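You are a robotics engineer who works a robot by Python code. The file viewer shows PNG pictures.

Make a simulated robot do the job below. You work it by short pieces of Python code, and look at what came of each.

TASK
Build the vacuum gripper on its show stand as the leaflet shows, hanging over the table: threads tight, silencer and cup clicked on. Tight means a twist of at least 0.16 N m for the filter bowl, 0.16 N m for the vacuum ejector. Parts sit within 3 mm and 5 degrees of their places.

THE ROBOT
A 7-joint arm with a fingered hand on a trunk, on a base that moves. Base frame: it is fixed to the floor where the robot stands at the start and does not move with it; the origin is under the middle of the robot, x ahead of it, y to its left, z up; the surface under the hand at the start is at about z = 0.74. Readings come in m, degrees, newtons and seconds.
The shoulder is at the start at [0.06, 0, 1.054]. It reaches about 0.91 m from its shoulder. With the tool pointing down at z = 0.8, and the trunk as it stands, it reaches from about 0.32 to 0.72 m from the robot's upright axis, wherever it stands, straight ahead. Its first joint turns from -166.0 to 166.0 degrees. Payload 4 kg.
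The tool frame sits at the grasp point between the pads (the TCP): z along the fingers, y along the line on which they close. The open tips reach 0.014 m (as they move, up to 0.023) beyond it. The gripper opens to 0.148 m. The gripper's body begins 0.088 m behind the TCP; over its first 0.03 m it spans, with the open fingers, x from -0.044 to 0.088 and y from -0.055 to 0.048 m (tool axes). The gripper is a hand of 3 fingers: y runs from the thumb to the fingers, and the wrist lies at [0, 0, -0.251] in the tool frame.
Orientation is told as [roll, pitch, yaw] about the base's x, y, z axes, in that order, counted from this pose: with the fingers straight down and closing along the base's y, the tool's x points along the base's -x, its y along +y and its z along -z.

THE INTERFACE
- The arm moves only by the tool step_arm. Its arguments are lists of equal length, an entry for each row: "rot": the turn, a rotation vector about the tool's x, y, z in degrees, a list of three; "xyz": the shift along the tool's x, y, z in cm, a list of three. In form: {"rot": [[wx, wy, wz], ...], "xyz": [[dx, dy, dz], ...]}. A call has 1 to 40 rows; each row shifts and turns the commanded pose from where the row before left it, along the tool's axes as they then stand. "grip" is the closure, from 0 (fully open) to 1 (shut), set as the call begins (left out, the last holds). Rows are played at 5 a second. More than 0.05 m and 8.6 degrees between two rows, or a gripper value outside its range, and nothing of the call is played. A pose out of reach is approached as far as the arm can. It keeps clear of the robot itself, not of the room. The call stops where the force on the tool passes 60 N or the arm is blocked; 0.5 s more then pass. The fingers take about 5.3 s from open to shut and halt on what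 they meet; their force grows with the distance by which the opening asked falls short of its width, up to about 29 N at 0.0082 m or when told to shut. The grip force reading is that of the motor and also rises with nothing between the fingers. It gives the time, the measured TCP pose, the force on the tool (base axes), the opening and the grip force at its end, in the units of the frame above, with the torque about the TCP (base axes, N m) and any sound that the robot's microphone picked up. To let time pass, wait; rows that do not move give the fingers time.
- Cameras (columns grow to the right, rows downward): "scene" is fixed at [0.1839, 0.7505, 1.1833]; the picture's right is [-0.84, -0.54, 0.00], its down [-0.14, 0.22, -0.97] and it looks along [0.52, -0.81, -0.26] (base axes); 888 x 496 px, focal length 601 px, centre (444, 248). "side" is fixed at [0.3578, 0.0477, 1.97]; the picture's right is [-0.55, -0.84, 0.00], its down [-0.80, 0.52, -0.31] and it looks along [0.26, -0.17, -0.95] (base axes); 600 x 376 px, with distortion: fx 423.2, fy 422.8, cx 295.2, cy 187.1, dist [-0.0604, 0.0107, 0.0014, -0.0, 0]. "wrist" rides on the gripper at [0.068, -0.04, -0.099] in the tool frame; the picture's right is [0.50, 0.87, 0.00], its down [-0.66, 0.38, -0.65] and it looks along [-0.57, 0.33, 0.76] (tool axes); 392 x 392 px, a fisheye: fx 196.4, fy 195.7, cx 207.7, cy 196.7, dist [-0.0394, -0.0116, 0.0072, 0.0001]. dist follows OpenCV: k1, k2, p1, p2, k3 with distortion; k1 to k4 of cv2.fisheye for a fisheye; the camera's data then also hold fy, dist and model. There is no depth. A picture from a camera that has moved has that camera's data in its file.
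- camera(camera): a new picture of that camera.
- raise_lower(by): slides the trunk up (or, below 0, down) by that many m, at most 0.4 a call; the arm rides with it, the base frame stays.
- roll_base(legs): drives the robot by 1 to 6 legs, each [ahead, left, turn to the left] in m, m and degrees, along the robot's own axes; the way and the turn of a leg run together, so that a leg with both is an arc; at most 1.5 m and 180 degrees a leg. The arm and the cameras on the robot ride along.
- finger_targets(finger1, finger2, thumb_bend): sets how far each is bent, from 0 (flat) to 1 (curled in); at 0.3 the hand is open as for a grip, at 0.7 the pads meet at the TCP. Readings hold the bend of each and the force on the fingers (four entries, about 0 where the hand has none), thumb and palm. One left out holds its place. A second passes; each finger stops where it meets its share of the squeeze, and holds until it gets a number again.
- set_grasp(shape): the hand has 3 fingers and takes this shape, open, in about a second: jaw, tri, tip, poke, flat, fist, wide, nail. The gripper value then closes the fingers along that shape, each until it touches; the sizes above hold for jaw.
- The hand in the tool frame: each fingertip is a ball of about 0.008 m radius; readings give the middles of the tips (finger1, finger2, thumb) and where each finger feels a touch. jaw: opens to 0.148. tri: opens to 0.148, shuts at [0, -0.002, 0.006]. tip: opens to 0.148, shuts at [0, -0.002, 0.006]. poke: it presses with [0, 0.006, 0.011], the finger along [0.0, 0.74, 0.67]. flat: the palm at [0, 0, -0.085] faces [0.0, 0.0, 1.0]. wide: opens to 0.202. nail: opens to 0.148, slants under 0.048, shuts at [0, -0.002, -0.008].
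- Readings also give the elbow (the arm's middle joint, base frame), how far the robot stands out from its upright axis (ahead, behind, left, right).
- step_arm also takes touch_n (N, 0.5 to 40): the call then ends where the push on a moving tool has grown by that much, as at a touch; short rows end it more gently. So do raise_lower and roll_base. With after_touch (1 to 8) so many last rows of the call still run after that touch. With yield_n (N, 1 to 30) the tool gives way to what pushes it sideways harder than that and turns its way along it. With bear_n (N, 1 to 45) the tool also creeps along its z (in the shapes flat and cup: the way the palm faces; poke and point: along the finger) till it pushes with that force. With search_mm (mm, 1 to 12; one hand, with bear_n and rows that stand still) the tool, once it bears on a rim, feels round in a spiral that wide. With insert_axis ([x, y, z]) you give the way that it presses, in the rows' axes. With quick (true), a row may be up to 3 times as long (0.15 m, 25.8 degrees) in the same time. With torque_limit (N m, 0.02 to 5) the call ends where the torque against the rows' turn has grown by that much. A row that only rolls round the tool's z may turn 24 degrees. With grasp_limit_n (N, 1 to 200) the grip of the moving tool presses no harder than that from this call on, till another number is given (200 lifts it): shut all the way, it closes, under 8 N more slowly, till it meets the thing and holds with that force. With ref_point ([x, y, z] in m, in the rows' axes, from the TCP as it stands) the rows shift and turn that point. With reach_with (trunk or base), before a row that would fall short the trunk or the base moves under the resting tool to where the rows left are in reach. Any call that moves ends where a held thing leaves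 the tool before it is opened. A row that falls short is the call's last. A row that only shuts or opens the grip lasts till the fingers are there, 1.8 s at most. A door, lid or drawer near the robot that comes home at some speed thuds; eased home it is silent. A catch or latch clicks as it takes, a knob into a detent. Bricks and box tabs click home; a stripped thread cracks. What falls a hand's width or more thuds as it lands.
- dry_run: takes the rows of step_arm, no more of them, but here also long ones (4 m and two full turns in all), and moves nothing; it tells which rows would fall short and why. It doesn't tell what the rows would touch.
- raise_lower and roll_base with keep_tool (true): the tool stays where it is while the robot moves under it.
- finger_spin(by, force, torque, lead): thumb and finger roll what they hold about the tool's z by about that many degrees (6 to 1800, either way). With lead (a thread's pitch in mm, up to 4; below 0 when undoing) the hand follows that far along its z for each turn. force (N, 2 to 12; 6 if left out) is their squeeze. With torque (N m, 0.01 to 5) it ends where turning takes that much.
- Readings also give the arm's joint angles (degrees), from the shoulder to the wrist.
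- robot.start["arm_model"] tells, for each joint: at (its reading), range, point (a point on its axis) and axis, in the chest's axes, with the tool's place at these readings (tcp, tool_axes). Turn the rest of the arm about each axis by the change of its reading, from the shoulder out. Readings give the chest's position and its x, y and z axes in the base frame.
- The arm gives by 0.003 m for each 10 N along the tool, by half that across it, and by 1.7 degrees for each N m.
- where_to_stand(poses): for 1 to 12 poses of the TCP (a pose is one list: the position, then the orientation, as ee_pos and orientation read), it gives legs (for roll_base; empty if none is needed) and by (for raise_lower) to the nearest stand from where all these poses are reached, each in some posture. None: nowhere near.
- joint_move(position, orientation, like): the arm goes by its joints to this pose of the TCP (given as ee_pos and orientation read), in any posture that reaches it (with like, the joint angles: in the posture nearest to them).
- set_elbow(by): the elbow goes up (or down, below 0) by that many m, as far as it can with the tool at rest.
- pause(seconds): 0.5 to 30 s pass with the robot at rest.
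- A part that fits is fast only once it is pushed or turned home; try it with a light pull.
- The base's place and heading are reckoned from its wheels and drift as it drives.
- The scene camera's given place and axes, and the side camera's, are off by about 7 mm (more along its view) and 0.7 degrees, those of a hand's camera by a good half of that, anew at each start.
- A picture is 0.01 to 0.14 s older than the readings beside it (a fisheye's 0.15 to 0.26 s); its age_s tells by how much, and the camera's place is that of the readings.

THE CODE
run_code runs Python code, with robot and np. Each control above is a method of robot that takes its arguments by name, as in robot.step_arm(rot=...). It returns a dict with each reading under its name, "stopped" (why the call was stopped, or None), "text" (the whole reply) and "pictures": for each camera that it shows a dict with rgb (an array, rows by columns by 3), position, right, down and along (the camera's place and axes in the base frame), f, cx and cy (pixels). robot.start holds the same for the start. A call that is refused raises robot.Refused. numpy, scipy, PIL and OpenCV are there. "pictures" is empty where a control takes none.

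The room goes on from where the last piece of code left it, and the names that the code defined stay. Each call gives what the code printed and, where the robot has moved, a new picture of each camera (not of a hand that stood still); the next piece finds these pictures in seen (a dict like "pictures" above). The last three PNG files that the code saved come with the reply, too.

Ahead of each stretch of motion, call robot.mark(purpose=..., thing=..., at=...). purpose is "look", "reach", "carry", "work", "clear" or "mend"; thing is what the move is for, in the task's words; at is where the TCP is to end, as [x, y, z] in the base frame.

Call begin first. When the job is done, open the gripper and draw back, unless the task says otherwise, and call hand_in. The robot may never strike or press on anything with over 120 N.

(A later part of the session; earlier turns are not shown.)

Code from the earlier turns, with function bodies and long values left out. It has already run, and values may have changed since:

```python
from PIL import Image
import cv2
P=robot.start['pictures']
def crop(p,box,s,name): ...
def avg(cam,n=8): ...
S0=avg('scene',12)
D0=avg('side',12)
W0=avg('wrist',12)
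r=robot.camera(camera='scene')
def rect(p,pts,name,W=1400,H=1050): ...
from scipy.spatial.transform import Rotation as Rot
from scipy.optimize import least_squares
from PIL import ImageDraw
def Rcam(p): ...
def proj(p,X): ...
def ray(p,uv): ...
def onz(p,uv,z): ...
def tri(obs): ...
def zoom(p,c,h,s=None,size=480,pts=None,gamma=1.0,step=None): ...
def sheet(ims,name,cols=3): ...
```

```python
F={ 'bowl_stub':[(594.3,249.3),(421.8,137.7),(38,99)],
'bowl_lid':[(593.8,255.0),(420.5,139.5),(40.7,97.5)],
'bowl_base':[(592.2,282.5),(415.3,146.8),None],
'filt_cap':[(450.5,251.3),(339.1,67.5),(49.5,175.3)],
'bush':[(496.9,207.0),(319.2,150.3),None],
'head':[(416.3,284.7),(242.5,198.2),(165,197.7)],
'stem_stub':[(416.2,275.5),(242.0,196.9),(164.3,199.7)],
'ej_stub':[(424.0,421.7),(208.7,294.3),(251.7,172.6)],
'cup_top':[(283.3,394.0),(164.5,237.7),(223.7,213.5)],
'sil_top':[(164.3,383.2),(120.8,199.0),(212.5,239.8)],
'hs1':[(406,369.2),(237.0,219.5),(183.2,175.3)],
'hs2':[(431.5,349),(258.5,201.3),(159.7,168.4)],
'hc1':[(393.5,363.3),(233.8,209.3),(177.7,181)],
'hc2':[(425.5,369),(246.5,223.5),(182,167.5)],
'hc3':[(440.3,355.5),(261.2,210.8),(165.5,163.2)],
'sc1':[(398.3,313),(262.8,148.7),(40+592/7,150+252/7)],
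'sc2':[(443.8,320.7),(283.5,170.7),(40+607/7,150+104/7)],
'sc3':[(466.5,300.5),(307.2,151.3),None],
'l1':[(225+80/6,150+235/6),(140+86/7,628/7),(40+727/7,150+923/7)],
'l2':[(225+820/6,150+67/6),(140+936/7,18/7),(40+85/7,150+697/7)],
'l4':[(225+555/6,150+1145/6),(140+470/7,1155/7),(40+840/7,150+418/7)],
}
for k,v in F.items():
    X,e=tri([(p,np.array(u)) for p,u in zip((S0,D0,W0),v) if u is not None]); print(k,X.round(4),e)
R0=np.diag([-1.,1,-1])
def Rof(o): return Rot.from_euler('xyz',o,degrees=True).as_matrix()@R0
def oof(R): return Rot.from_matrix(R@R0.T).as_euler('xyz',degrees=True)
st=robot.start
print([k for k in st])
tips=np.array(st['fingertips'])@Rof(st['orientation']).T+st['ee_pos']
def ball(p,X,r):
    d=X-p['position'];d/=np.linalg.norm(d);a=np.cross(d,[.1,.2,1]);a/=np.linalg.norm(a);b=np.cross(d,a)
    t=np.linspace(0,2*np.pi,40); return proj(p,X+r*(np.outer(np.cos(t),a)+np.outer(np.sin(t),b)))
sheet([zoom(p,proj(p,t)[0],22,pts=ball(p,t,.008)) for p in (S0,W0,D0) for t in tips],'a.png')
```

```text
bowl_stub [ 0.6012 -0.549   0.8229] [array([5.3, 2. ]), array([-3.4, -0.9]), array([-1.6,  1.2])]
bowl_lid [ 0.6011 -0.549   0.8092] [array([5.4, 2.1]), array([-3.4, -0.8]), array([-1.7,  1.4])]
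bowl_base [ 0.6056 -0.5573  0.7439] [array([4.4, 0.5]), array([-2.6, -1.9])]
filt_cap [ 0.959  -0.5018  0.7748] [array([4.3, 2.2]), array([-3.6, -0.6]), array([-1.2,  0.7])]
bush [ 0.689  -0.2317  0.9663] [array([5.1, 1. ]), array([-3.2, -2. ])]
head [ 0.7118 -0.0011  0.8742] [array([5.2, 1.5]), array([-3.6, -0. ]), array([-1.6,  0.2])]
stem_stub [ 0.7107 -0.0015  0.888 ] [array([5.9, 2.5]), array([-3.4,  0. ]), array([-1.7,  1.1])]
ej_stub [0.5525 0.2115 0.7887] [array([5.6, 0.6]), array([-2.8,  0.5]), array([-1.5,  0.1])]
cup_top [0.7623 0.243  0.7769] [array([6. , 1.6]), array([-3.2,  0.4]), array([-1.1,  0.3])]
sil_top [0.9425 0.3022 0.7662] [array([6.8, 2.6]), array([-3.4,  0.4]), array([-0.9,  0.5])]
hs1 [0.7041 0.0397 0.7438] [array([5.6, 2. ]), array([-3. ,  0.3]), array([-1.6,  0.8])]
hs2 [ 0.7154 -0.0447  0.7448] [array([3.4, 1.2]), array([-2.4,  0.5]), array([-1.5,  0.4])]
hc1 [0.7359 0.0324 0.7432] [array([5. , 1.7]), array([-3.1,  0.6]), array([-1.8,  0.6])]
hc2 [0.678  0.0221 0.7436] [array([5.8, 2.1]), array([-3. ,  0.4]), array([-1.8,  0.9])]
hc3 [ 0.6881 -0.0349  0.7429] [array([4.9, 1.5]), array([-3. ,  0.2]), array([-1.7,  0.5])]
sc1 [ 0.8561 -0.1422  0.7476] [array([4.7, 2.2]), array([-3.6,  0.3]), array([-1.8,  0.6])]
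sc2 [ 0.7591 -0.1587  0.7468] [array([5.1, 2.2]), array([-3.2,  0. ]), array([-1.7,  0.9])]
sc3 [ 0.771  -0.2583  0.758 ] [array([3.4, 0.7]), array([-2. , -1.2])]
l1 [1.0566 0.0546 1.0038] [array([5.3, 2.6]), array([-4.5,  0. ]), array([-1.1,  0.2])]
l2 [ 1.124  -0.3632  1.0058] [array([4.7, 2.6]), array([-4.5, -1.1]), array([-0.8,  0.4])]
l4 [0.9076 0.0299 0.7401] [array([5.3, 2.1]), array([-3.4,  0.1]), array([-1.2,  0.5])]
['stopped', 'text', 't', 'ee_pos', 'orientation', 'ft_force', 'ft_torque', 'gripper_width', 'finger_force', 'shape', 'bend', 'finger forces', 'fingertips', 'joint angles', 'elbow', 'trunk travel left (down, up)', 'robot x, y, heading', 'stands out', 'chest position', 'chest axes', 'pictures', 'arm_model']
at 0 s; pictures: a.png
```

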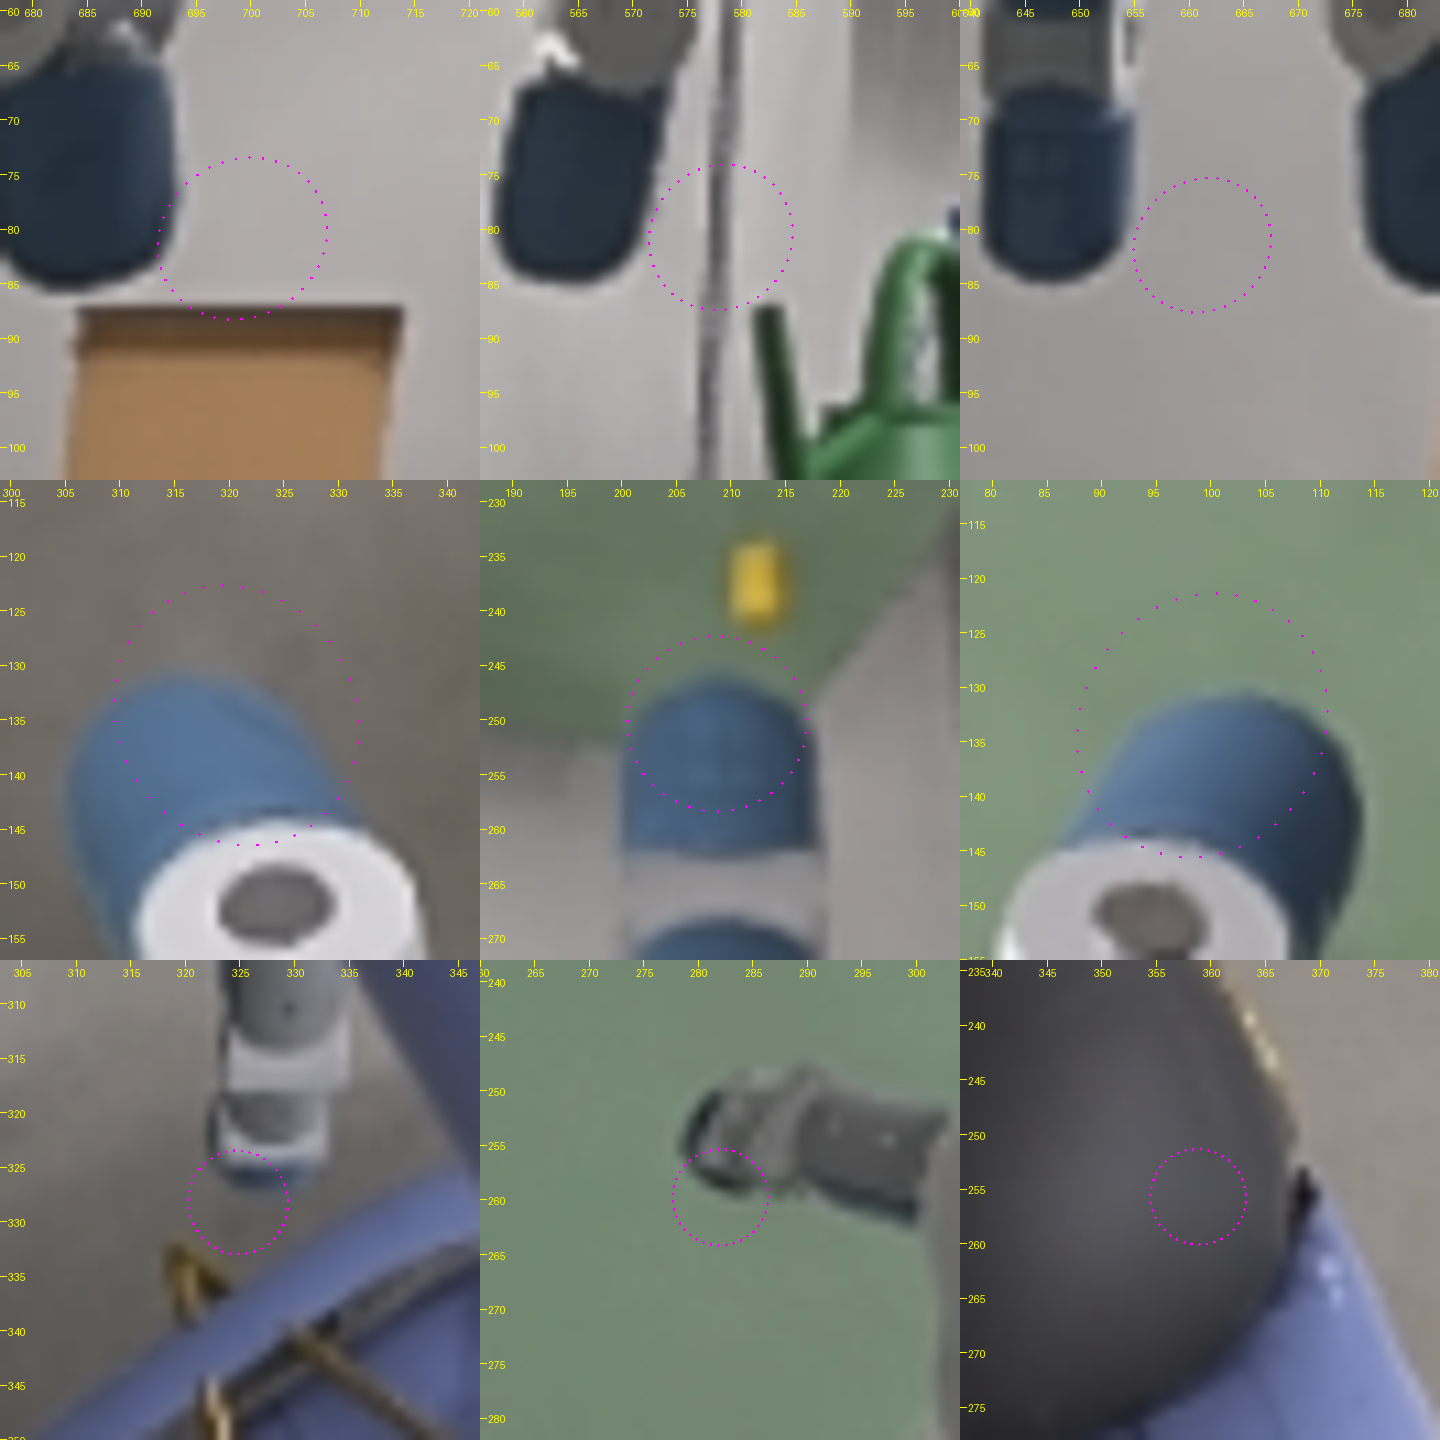

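```python
def pose(r): return np.array(r['ee_pos'],float),Rof(r['orientation'])
p0,Rt0=pose(st)
MOUNT=dict(pos=(W0['position']-p0)@Rt0, R=Rcam(W0)@Rt0)
print(MOUNT)
def orth(R):
    u,s,v=np.linalg.svd(R); return u@v
def adj(p,x):
    q=dict(p); R=orth(Rcam(p))@Rot.from_rotvec(x[3:6]).as_matrix().T
    q['position']=np.array(p['position'])+x[:3]; q['right'],q['down'],q['along']=R; return q
WT=dict(W0); WT['position']=np.array([0.068,-0.04,-0.099]); WT['right'],WT['down'],WT['along']=MOUNT['R']
def wcam(p,R,x,pic=None):
    q=adj(WT,x); q['position']=p+R@q['position']; q['right'],q['down'],q['along']=Rcam(q)@R.T
    if pic is not None: q['rgb']=pic['rgb']
    return q
names=list(F)
X0=np.array([tri([(p,np.array(u)) for p,u in zip((S0,D0,W0),F[k]) if u is not None])[0] for k in names])
tipsS=[(685.0,78.3),(564.5,78.3),(647.7,78.6)]; tipsW=[(316.5,143),(208.8,254),(102.5,143)]
def res(x):
    cs=[adj(S0,x[:6]),adj(D0,x[6:12]),wcam(p0,Rt0,x[12:18])]; X=x[18:].reshape(-1,3); r=[]
    for k,Xi in zip(names,X):
        for c,u in zip(cs,F[k]):
            if u is not None: r+=list((proj(c,Xi)[0]-u)/0.4)
    r+=list(((proj(cs[0],tips)-tipsS)/1.0).ravel())
    r+=list(((proj(cs[2],tips)-tipsW)/2.0).ravel())
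    sg=np.r_[[.005]*3,[.009]*3,[.005]*3,[.009]*3,[.003]*3,[.005]*3]
    r+=list(x[:18]/sg)
    return np.array(r)
so=least_squares(res,np.r_[np.zeros(18),X0.ravel()],loss='soft_l1',x_scale=.01)
CX=so.x[:18].copy(); PX=dict(zip(names,so.x[18:].reshape(-1,3)))
print(CX.reshape(3,6).round(4), np.std(so.fun), so.fun[-30:].round(1))
for k in PX: print(k,PX[k].round(4))
S=adj(S0,CX[:6]);D=adj(D0,CX[6:12]);W=wcam(p0,Rt0,CX[12:18])
for u in [(80,177),(218,356),(478,117),(347,0)]: print(onz(D,u,.74).round(3))
for u in [(48,402),(634,259),(527,495)]: print(onz(S,u,.74).round(3))
crop(W0,(170,0,392,150),5,'a.png');crop(D0,(250,210,470,376),5,'b.png');crop(S0,(540,0,888,496),2.5,'c.png')
for k in ['filt_cap','sil_top','bowl_lid','head']:
    print(k,robot.where_to_stand(poses=[list(PX[k])+[0,0,0],[.69,-.23,1.1,0,0,0]])['text'])
```

```text
{'pos': array([ 0.068 , -0.041 , -0.1006]), 'R': array([[ 5.006e-01,  8.656e-01,  7.000e-04],
       [-6.541e-01,  3.789e-01, -6.547e-01],
       [-5.670e-01,  3.273e-01,  7.559e-01]])}
[[-0.0039 -0.0046 -0.0023  0.0013  0.0002 -0.0139]
 [ 0.0013  0.0006 -0.0004  0.0062  0.006   0.0004]
 [ 0.0071 -0.0043 -0.0034 -0.0005 -0.0012  0.0018]] 0.6753381528680417 [-0.1 -0.4  0.3 -0.3  0.2  0.3 -0.1  0.1 -0.2 -0.6 -0.1 -0.1 -0.8 -0.9
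 -0.5  0.1  0.  -1.5  0.3  0.1 -0.1  0.7  0.7  0.   2.4 -1.4 -1.1 -0.1
 -0.2  0.4]
bowl_stub [ 0.5866 -0.5435  0.826 ]
bowl_lid [ 0.5866 -0.5434  0.8125]
bowl_base [ 0.5883 -0.5486  0.7455]
filt_cap [ 0.9377 -0.4954  0.7816]
bush [ 0.6739 -0.2272  0.9668]
head [ 0.6999 -0.0016  0.8762]
stem_stub [ 0.6992 -0.0017  0.8912]
ej_stub [0.543  0.2117 0.7908]
cup_top [0.7508 0.2415 0.7813]
sil_top [0.9286 0.2992 0.7734]
hs1 [0.6925 0.0399 0.7479]
hs2 [ 0.7024 -0.045   0.7478]
hc1 [0.7235 0.0322 0.7472]
hc2 [0.6668 0.0227 0.7478]
hc3 [ 0.6758 -0.0344  0.7463]
sc1 [ 0.8408 -0.1415  0.7529]
sc2 [ 0.7452 -0.1572  0.7516]
sc3 [ 0.7526 -0.2538  0.7612]
l1 [1.0397 0.0516 1.0074]
l2 [ 1.1004 -0.3593  1.0104]
l4 [0.8924 0.0293 0.7459]
[1.079 0.384 0.74 ]
[0.394 0.28  0.74 ]
[ 0.561 -0.79   0.74 ]
[ 1.175 -0.702  0.74 ]
[1.081 0.387 0.74 ]
[ 0.564 -0.815  0.74 ]
[0.408 0.208 0.74 ]
filt_cap legs: [[0.45, -0.225, 0.0]]
by: 0.0
sil_top legs: [[0.45, -0.075, 0.0]]
by: 0.0
bowl_lid legs: [[0.225, -0.15, 0.0]]
by: 0.0
head legs: [[0.225, -0.075, 0.0]]
by: 0.0
at 0 s; pictures: scene, wrist, side, a.png, b.png, c.png
```

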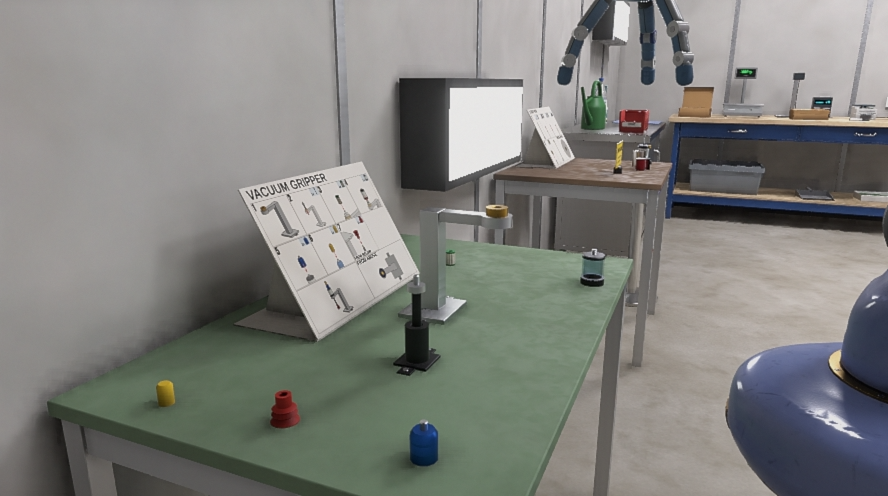

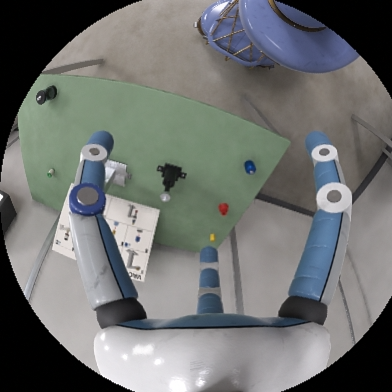

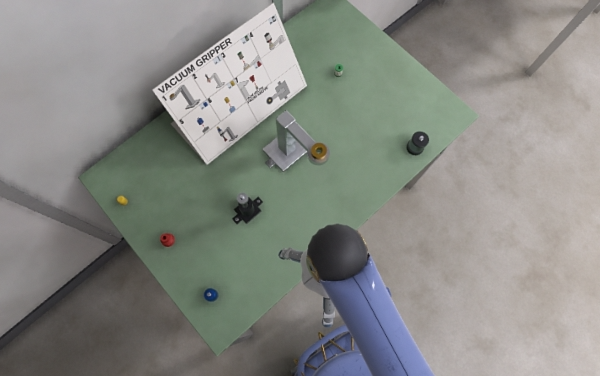

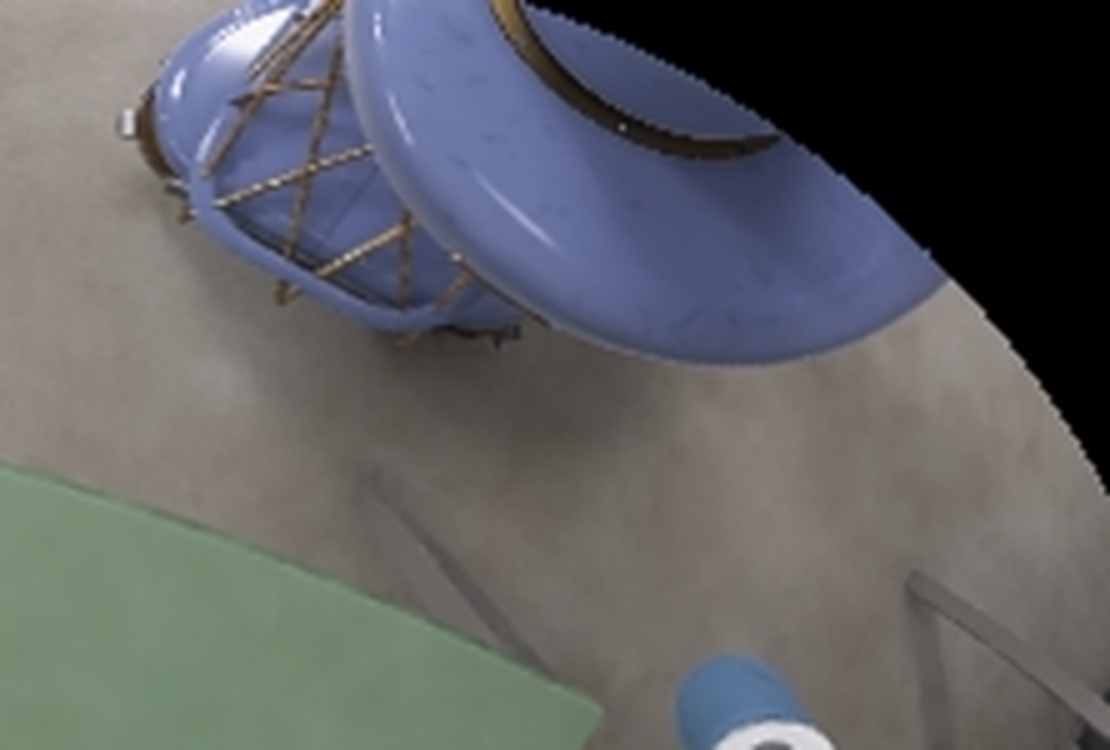

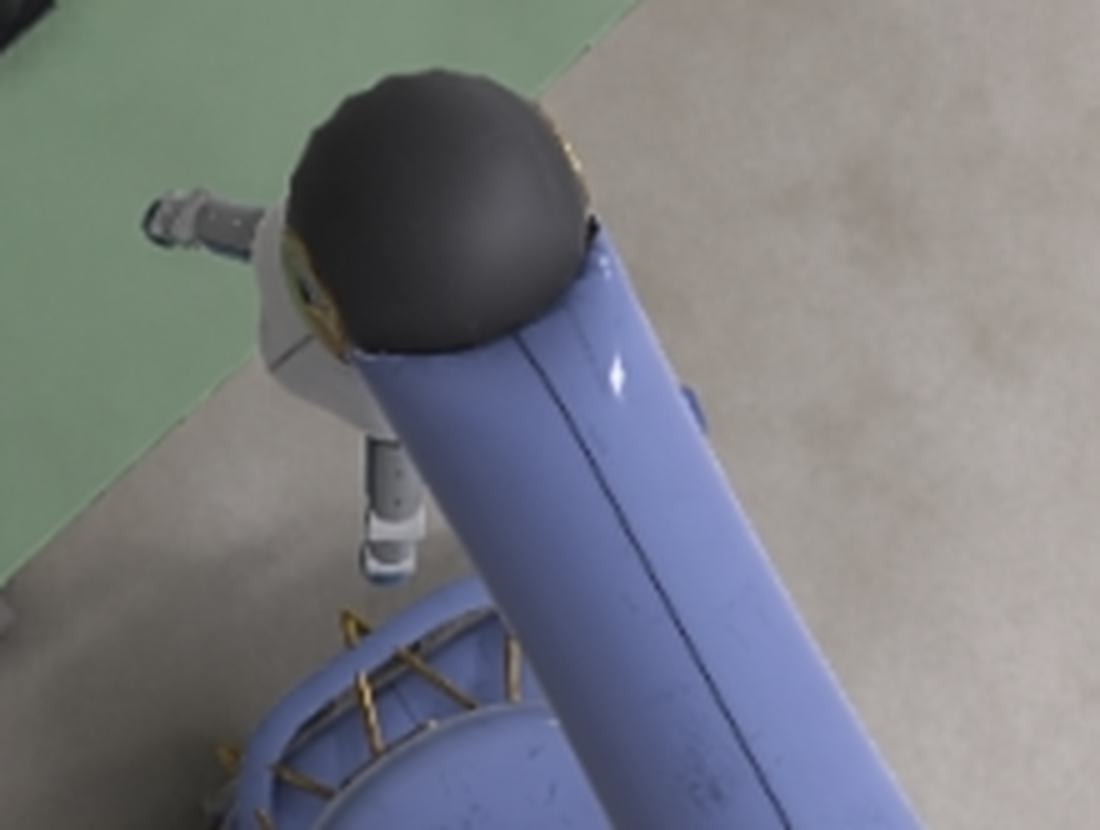

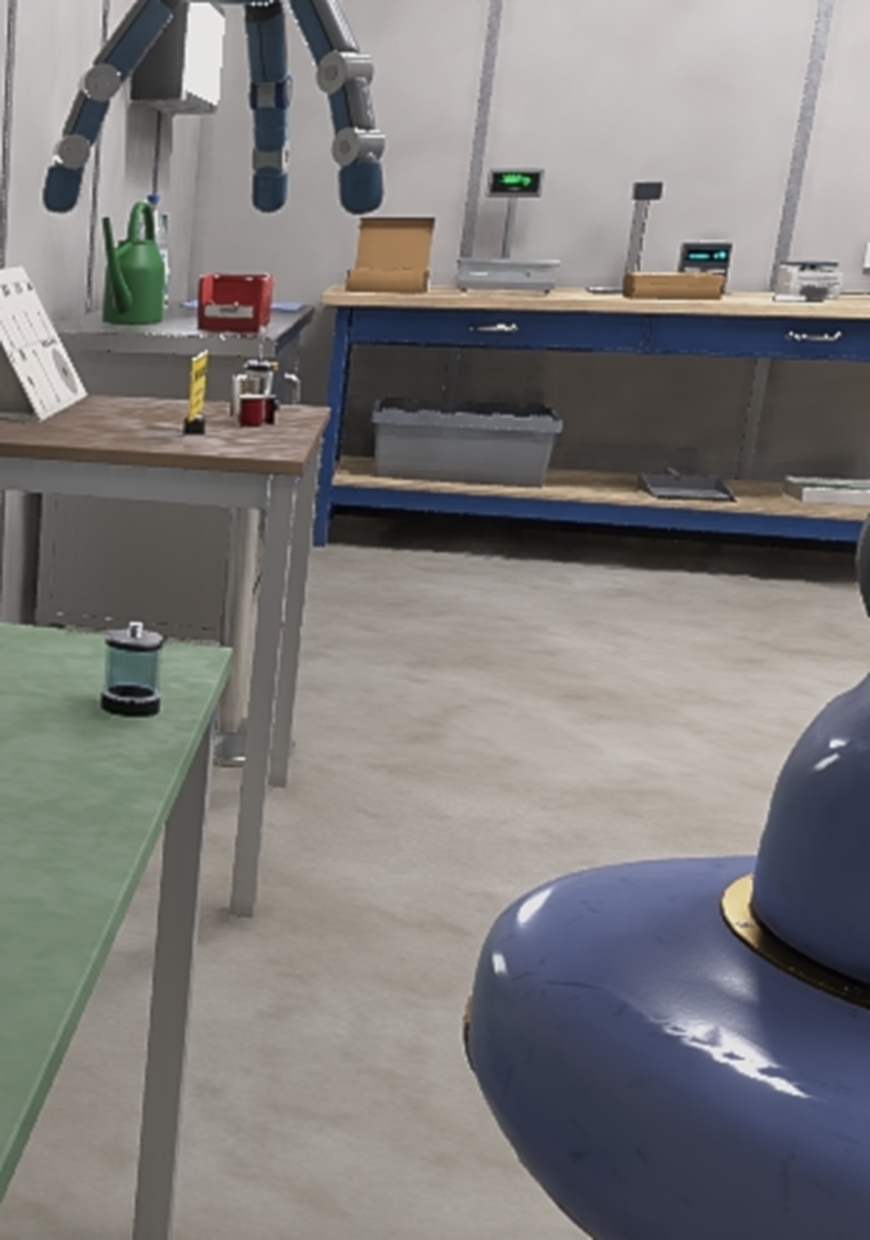

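```python
for z in (.75,.8,.85):
    print('z',z)
    print(' wrist',[onz(W,(170+u/5,v/5),z)[:2].round(3).tolist() for u,v in [(345,10),(360,120),(410,210),(500,295),(600,345),(720,366),(850,335),(945,282)]])
    print(' side',[onz(D,(250+u/5,210+v/5),z)[:2].round(3).tolist() for u,v in [(310,828),(380,760),(450,718),(540,702)]])
# scene outline on plane y=0.05
for u,v in [(750,855),(600,868),(520,897),(480,950),(465,1030),(490,1100),(540,1180),(590,1238)]:
    d=ray(S,(540+u/2.5,v/2.5)); 
    print([ (S['position']+d*(y-S['position'][1])/d[1]).round(3).tolist() for y in (0,.1)])
print('bumper',[onz(W,(170+u/5,v/5),.2)[:2].round(3).tolist() for u,v in [(120,125),(183,215),(283,298),(400,342),(515,335)]])
print('leg',onz(W,(170+370/5,475/5),0), onz(S,(540+155/2.5,495),.3))
AM=robot.start['arm_model']
def fk(q,chest=None):
    R=np.eye(3);t=np.zeros(3);pts=[]
    for i in range(7):
        a=np.array(AM['axis'][i]);a/=np.linalg.norm(a);p=np.array(AM['point'][i])
        pts.append(R@p+t)
        Ri=Rot.from_rotvec(a*np.radians(q[i]-AM['at'][i])).as_matrix()
        t=R@(p-Ri@p)+t;R=R@Ri
    return R@np.array(AM['tcp'])+t,R@np.array(AM['tool_axes']).T,np.array(pts)
for q4 in (2,10,20,30,40):
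    print(q4,np.linalg.norm(fk([0,0,0,q4,0,0,0])[2][5]-fk([0,0,0,q4,0,0,0])[2][1]))
def dry(p,R,pc=None,Rc=None):
    pc=p0 if pc is None else pc; Rc=Rt0 if Rc is None else Rc
    return robot.dry_run(rot=[Rot.from_matrix(Rc.T@R).as_rotvec(degrees=True).tolist()],xyz=[(100*Rc.T@(np.array(p)-pc)).tolist()])['text']
for x in (.70,.72,.73,.74): print(x,dry([x,0,.77],Rt0))
```

```text
z 0.75
 wrist [[0.111, -0.105], [0.173, -0.06], [0.206, -0.009], [0.219, 0.059], [0.206, 0.122], [0.16, 0.189], [0.067, 0.248], [-0.035, 0.282]]
 side [[0.214, 0.092], [0.222, 0.041], [0.219, -0.003], [0.199, -0.048]]
z 0.8
 wrist [[0.13, -0.102], [0.186, -0.062], [0.216, -0.015], [0.229, 0.046], [0.216, 0.104], [0.175, 0.165], [0.09, 0.218], [-0.003, 0.25]]
 side [[0.22, 0.09], [0.228, 0.041], [0.225, -0.001], [0.206, -0.044]]
z 0.85
 wrist [[0.149, -0.1], [0.199, -0.063], [0.227, -0.022], [0.238, 0.034], [0.226, 0.086], [0.189, 0.141], [0.113, 0.188], [0.03, 0.217]]
 side [[0.226, 0.088], [0.233, 0.042], [0.231, 0.001], [0.212, -0.04]]
[[0.135, 0.0, 0.911], [0.141, 0.1, 0.947]]
[[0.191, 0.0, 0.891], [0.189, 0.1, 0.93]]
[[0.221, 0.0, 0.869], [0.216, 0.1, 0.911]]
[[0.235, 0.0, 0.837], [0.228, 0.1, 0.883]]
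[[0.237, 0.0, 0.794], [0.229, 0.1, 0.845]]
[[0.222, 0.0, 0.76], [0.216, 0.1, 0.816]]
[[0.195, 0.0, 0.724], [0.193, 0.1, 0.785]]
[[0.171, 0.0, 0.701], [0.172, 0.1, 0.765]]
bumper [[0.164, -0.249], [0.233, -0.135], [0.266, 0.005], [0.239, 0.137], [0.151, 0.236]]
leg [0.40797262 0.24736625 0.        ] [ 0.4925515  -0.41818419  0.3       ]
2 0.6611255134665791
10 0.6638068865090088
20 0.6626125452670679
30 0.6563773197449376
40 0.645148721536893
0.7 every row is in reach
fingertips at the last pose, as now bent (base frame): [[0.63, 0.041, 0.765], [0.772, 0.041, 0.765], [0.701, -0.082, 0.765]]
0.72 every row is in reach
fingertips at the last pose, as now bent (base frame): [[0.65, 0.041, 0.765], [0.792, 0.041, 0.765], [0.721, -0.082, 0.765]]
0.73 would fall short: row 1 (row 1: the arm is stretched; short by 0.012 m and 0.0 degrees; no clear posture reaches the last pose from here; it does with the base 0.1 m ahead and 0.0 to the left; it does with the tool turned by [0.0, -15.0, 0.0] degrees about the base axes; with reach_with the robot looks for a place from which the rows are in reach)
fingertips at the last pose, as now bent (base frame): [[0.66, 0.041, 0.765], [0.802, 0.041, 0.765], [0.731, -0.082, 0.765]]
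0.74 would fall short: row 1 (row 1: the arm is stretched; short by 0.024 m and 0.0 degrees; no clear posture reaches the last pose from here; it does with the base 0.1 m ahead and 0.0 to the left; it does with the tool turned by [0.0, -15.0, 0.0] degrees about the base axes; with reach_with the robot looks for a place from which the rows are in reach)
fingertips at the last pose, as now bent (base frame): [[0.67, 0.041, 0.765], [0.812, 0.041, 0.765], [0.741, -0.082, 0.765]]
at 0 s; pictures: scene, wrist, side
```

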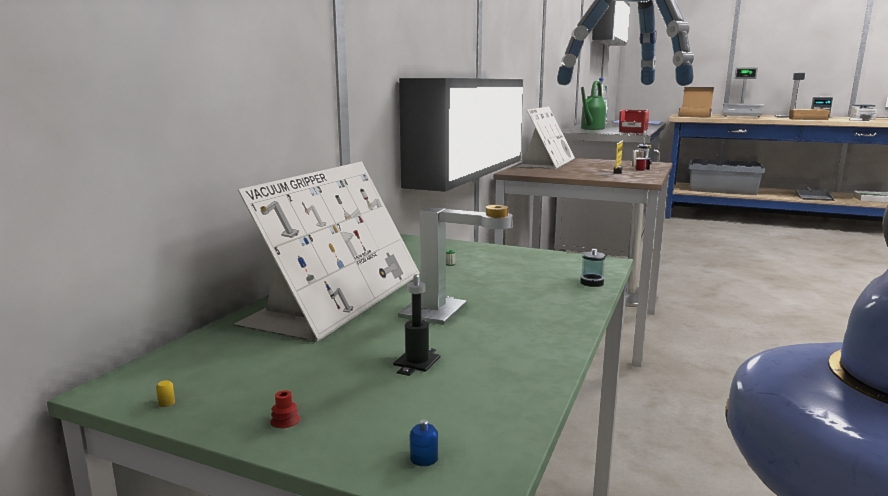

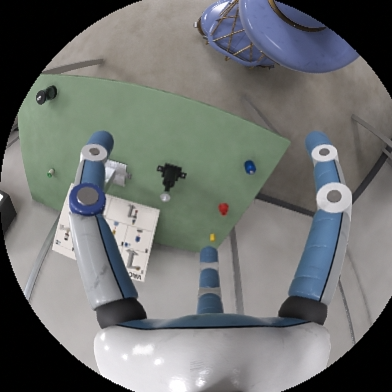

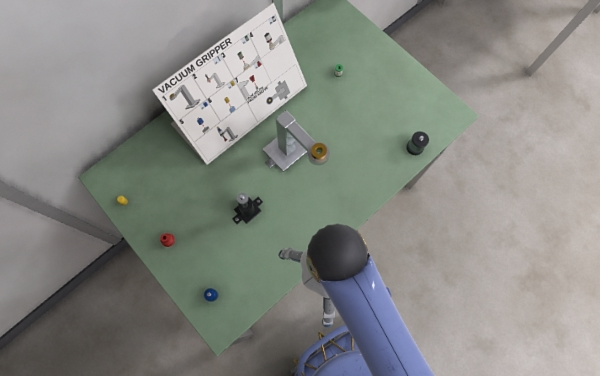

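```python
E=np.array([onz(D,u,.745) for u in [(218,356),(478,117),(250+0/5,210+583/5),(250+640/5,210)]]+[onz(S,u,.745) for u in [(634,259),(527,495)]]+[onz(W,(170+u/5,v/5),.745) for u,v in [(0,463),(300,565),(603,708)]])
print(E.round(3)); n=np.array([.988,.154]); print(E[:,:2]@n)
LOG=[]
def show(r,keys=('t','ee_pos','orientation','ft_force','ft_torque','gripper_width','finger_force','bend','finger forces','fingertips','joint angles','stopped')):
    LOG.append(r)
    skip=('elbow','trunk travel','stands out','chest axes','shape','robot x','chest position')
    print(' | '.join(l for l in r['text'].split('\n') if not l.startswith(skip)))
th=np.radians(24); tgt=np.array([.25,-.396])
c,s=np.cos(th/2),np.sin(th/2)
leg=np.array([[c,s],[-s,c]])@tgt/(s/(th/2))
robot.mark(purpose='reach',thing='stem of the vacuum gripper',at=[0.70,0.0,0.877])
r=robot.roll_base(legs=[[float(leg[0]),float(leg[1]),24]]); print(r['text']); LOG.append(r)
```

```text
[[ 0.394  0.279  0.745]
 [ 0.56  -0.787  0.745]
 [ 0.412  0.165  0.745]
 [ 0.488 -0.328  0.745]
 [ 0.56  -0.798  0.745]
 [ 0.405  0.214  0.745]
 [ 0.453 -0.122  0.745]
 [ 0.426  0.057  0.745]
 [ 0.394  0.277  0.745]]
[0.4321296  0.43226176 0.43290173 0.43175132 0.43024291 0.43300098
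 0.42911884 0.42961023 0.43159602]
t: 3.0
ee_pos: [0.6282, -0.262, 1.1976]
orientation: [0.0, 0.0, 24.2]
ft_force: [-0.3, -0.6, -0.2]
ft_torque: [0.02, -0.01, -0.04]
gripper_width: 0.1479
finger_force: 0.0
shape: jaw
bend: [0.3, 0.3, 0.3]
finger forces: [0.1, 0.0, 0.1, 0.0, 0.0, 0.0]
fingertips: [[0.0713, 0.0422, 0.0064], [-0.0711, 0.0405, 0.0055], [-0.0001, -0.0821, 0.0058]]
joint angles: [0.9, -3.6, -4.6, 90.0, -0.3, 93.5, -95.5]
elbow: [0.3253, -0.3658, 1.3921]
trunk travel left (down, up): [-0.489, 0.101]
robot x, y, heading: [0.2529, -0.3916, 24.2]
stands out: [0.477, 0.299, 0.32, 0.32]
chest position: [0.2544, -0.3915, 1.0527]
chest axes: [[0.9121, 0.4101, -0.0001], [-0.4101, 0.9121, 0.0001], [0.0002, 0.0, 1.0]]
at 3 s; pictures: scene, wrist, side
```

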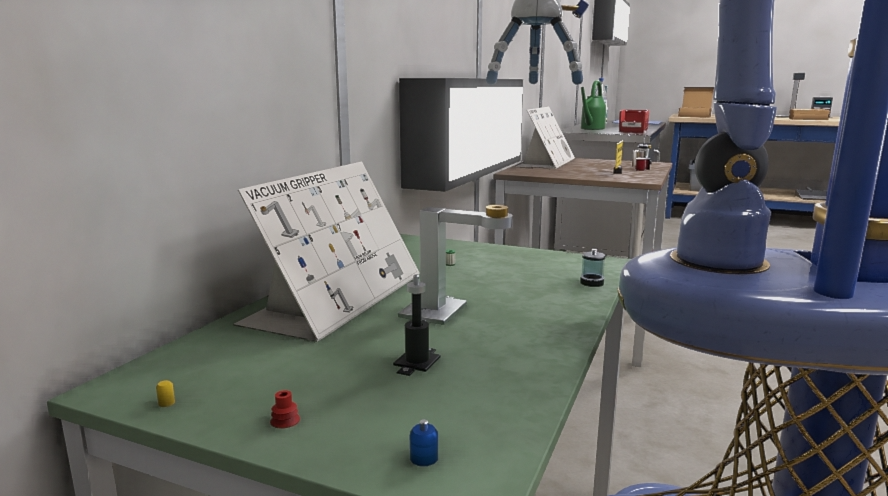

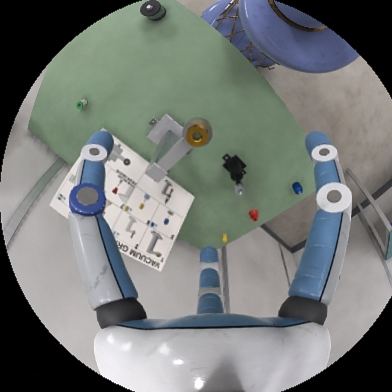

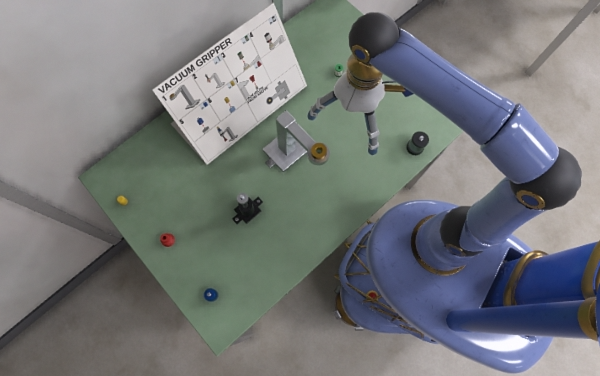

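```python
SN={}
def snap(k,r,n=6):
    SN[k]=dict(r=r,S=avg('scene',n),D=avg('side',n),W=avg('wrist',n)); return SN[k]
def cams(k):
    s=SN[k];p,R=s.get('pose',pose(s['r']))
    return adj(s['S'],CX[:6]),adj(s['D'],CX[6:12]),wcam(p,R,CX[12:18],s['W'])
def tipsw(k):
    s=SN[k];p,R=s.get('pose',pose(s['r'])); return np.array(s['r']['fingertips'])@R.T+p
snap(1,r); S,D,W=cams(1)
print((SN[1]['W']['position']-pose(r)[0])@pose(r)[1])
ks=['bush','head','bowl_lid','filt_cap','ej_stub','cup_top','sil_top','hc2','sc2']
allp=proj(W,np.array(list(PX.values())))
sheet([zoom(W,proj(W,PX[k])[0],30 if k=='sc2' else 20,pts=allp,gamma=.8) for k in ks],'a.png')
sheet([zoom(p,proj(p,t)[0],15,pts=ball(p,t,.008)) for p in (S,D) for t in tipsw(1)],'b.png')
# leaflet rectified from the wrist camera
def plane_view(p,o,ex,ey,w,h):
    g=np.stack(np.meshgrid(np.linspace(0,1,w),np.linspace(0,1,h)),-1).reshape(-1,2)
    uv=proj(p,o+np.outer(g[:,0],ex)+np.outer(g[:,1],ey)).reshape(h,w,2).astype(np.float32)-.5
    return np.clip(cv2.remap(p['rgb'].astype(np.float32),uv[...,0],uv[...,1],cv2.INTER_CUBIC),0,255).astype(np.uint8)
Image.fromarray(plane_view(W,PX['l1'],PX['l2']-PX['l1'],PX['l4']-PX['l1'],1200,880)).save('c.png')
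```

```text
[ 0.06668813 -0.03909902 -0.0992    ]
at 3 s; pictures: a.png, b.png, c.png
```

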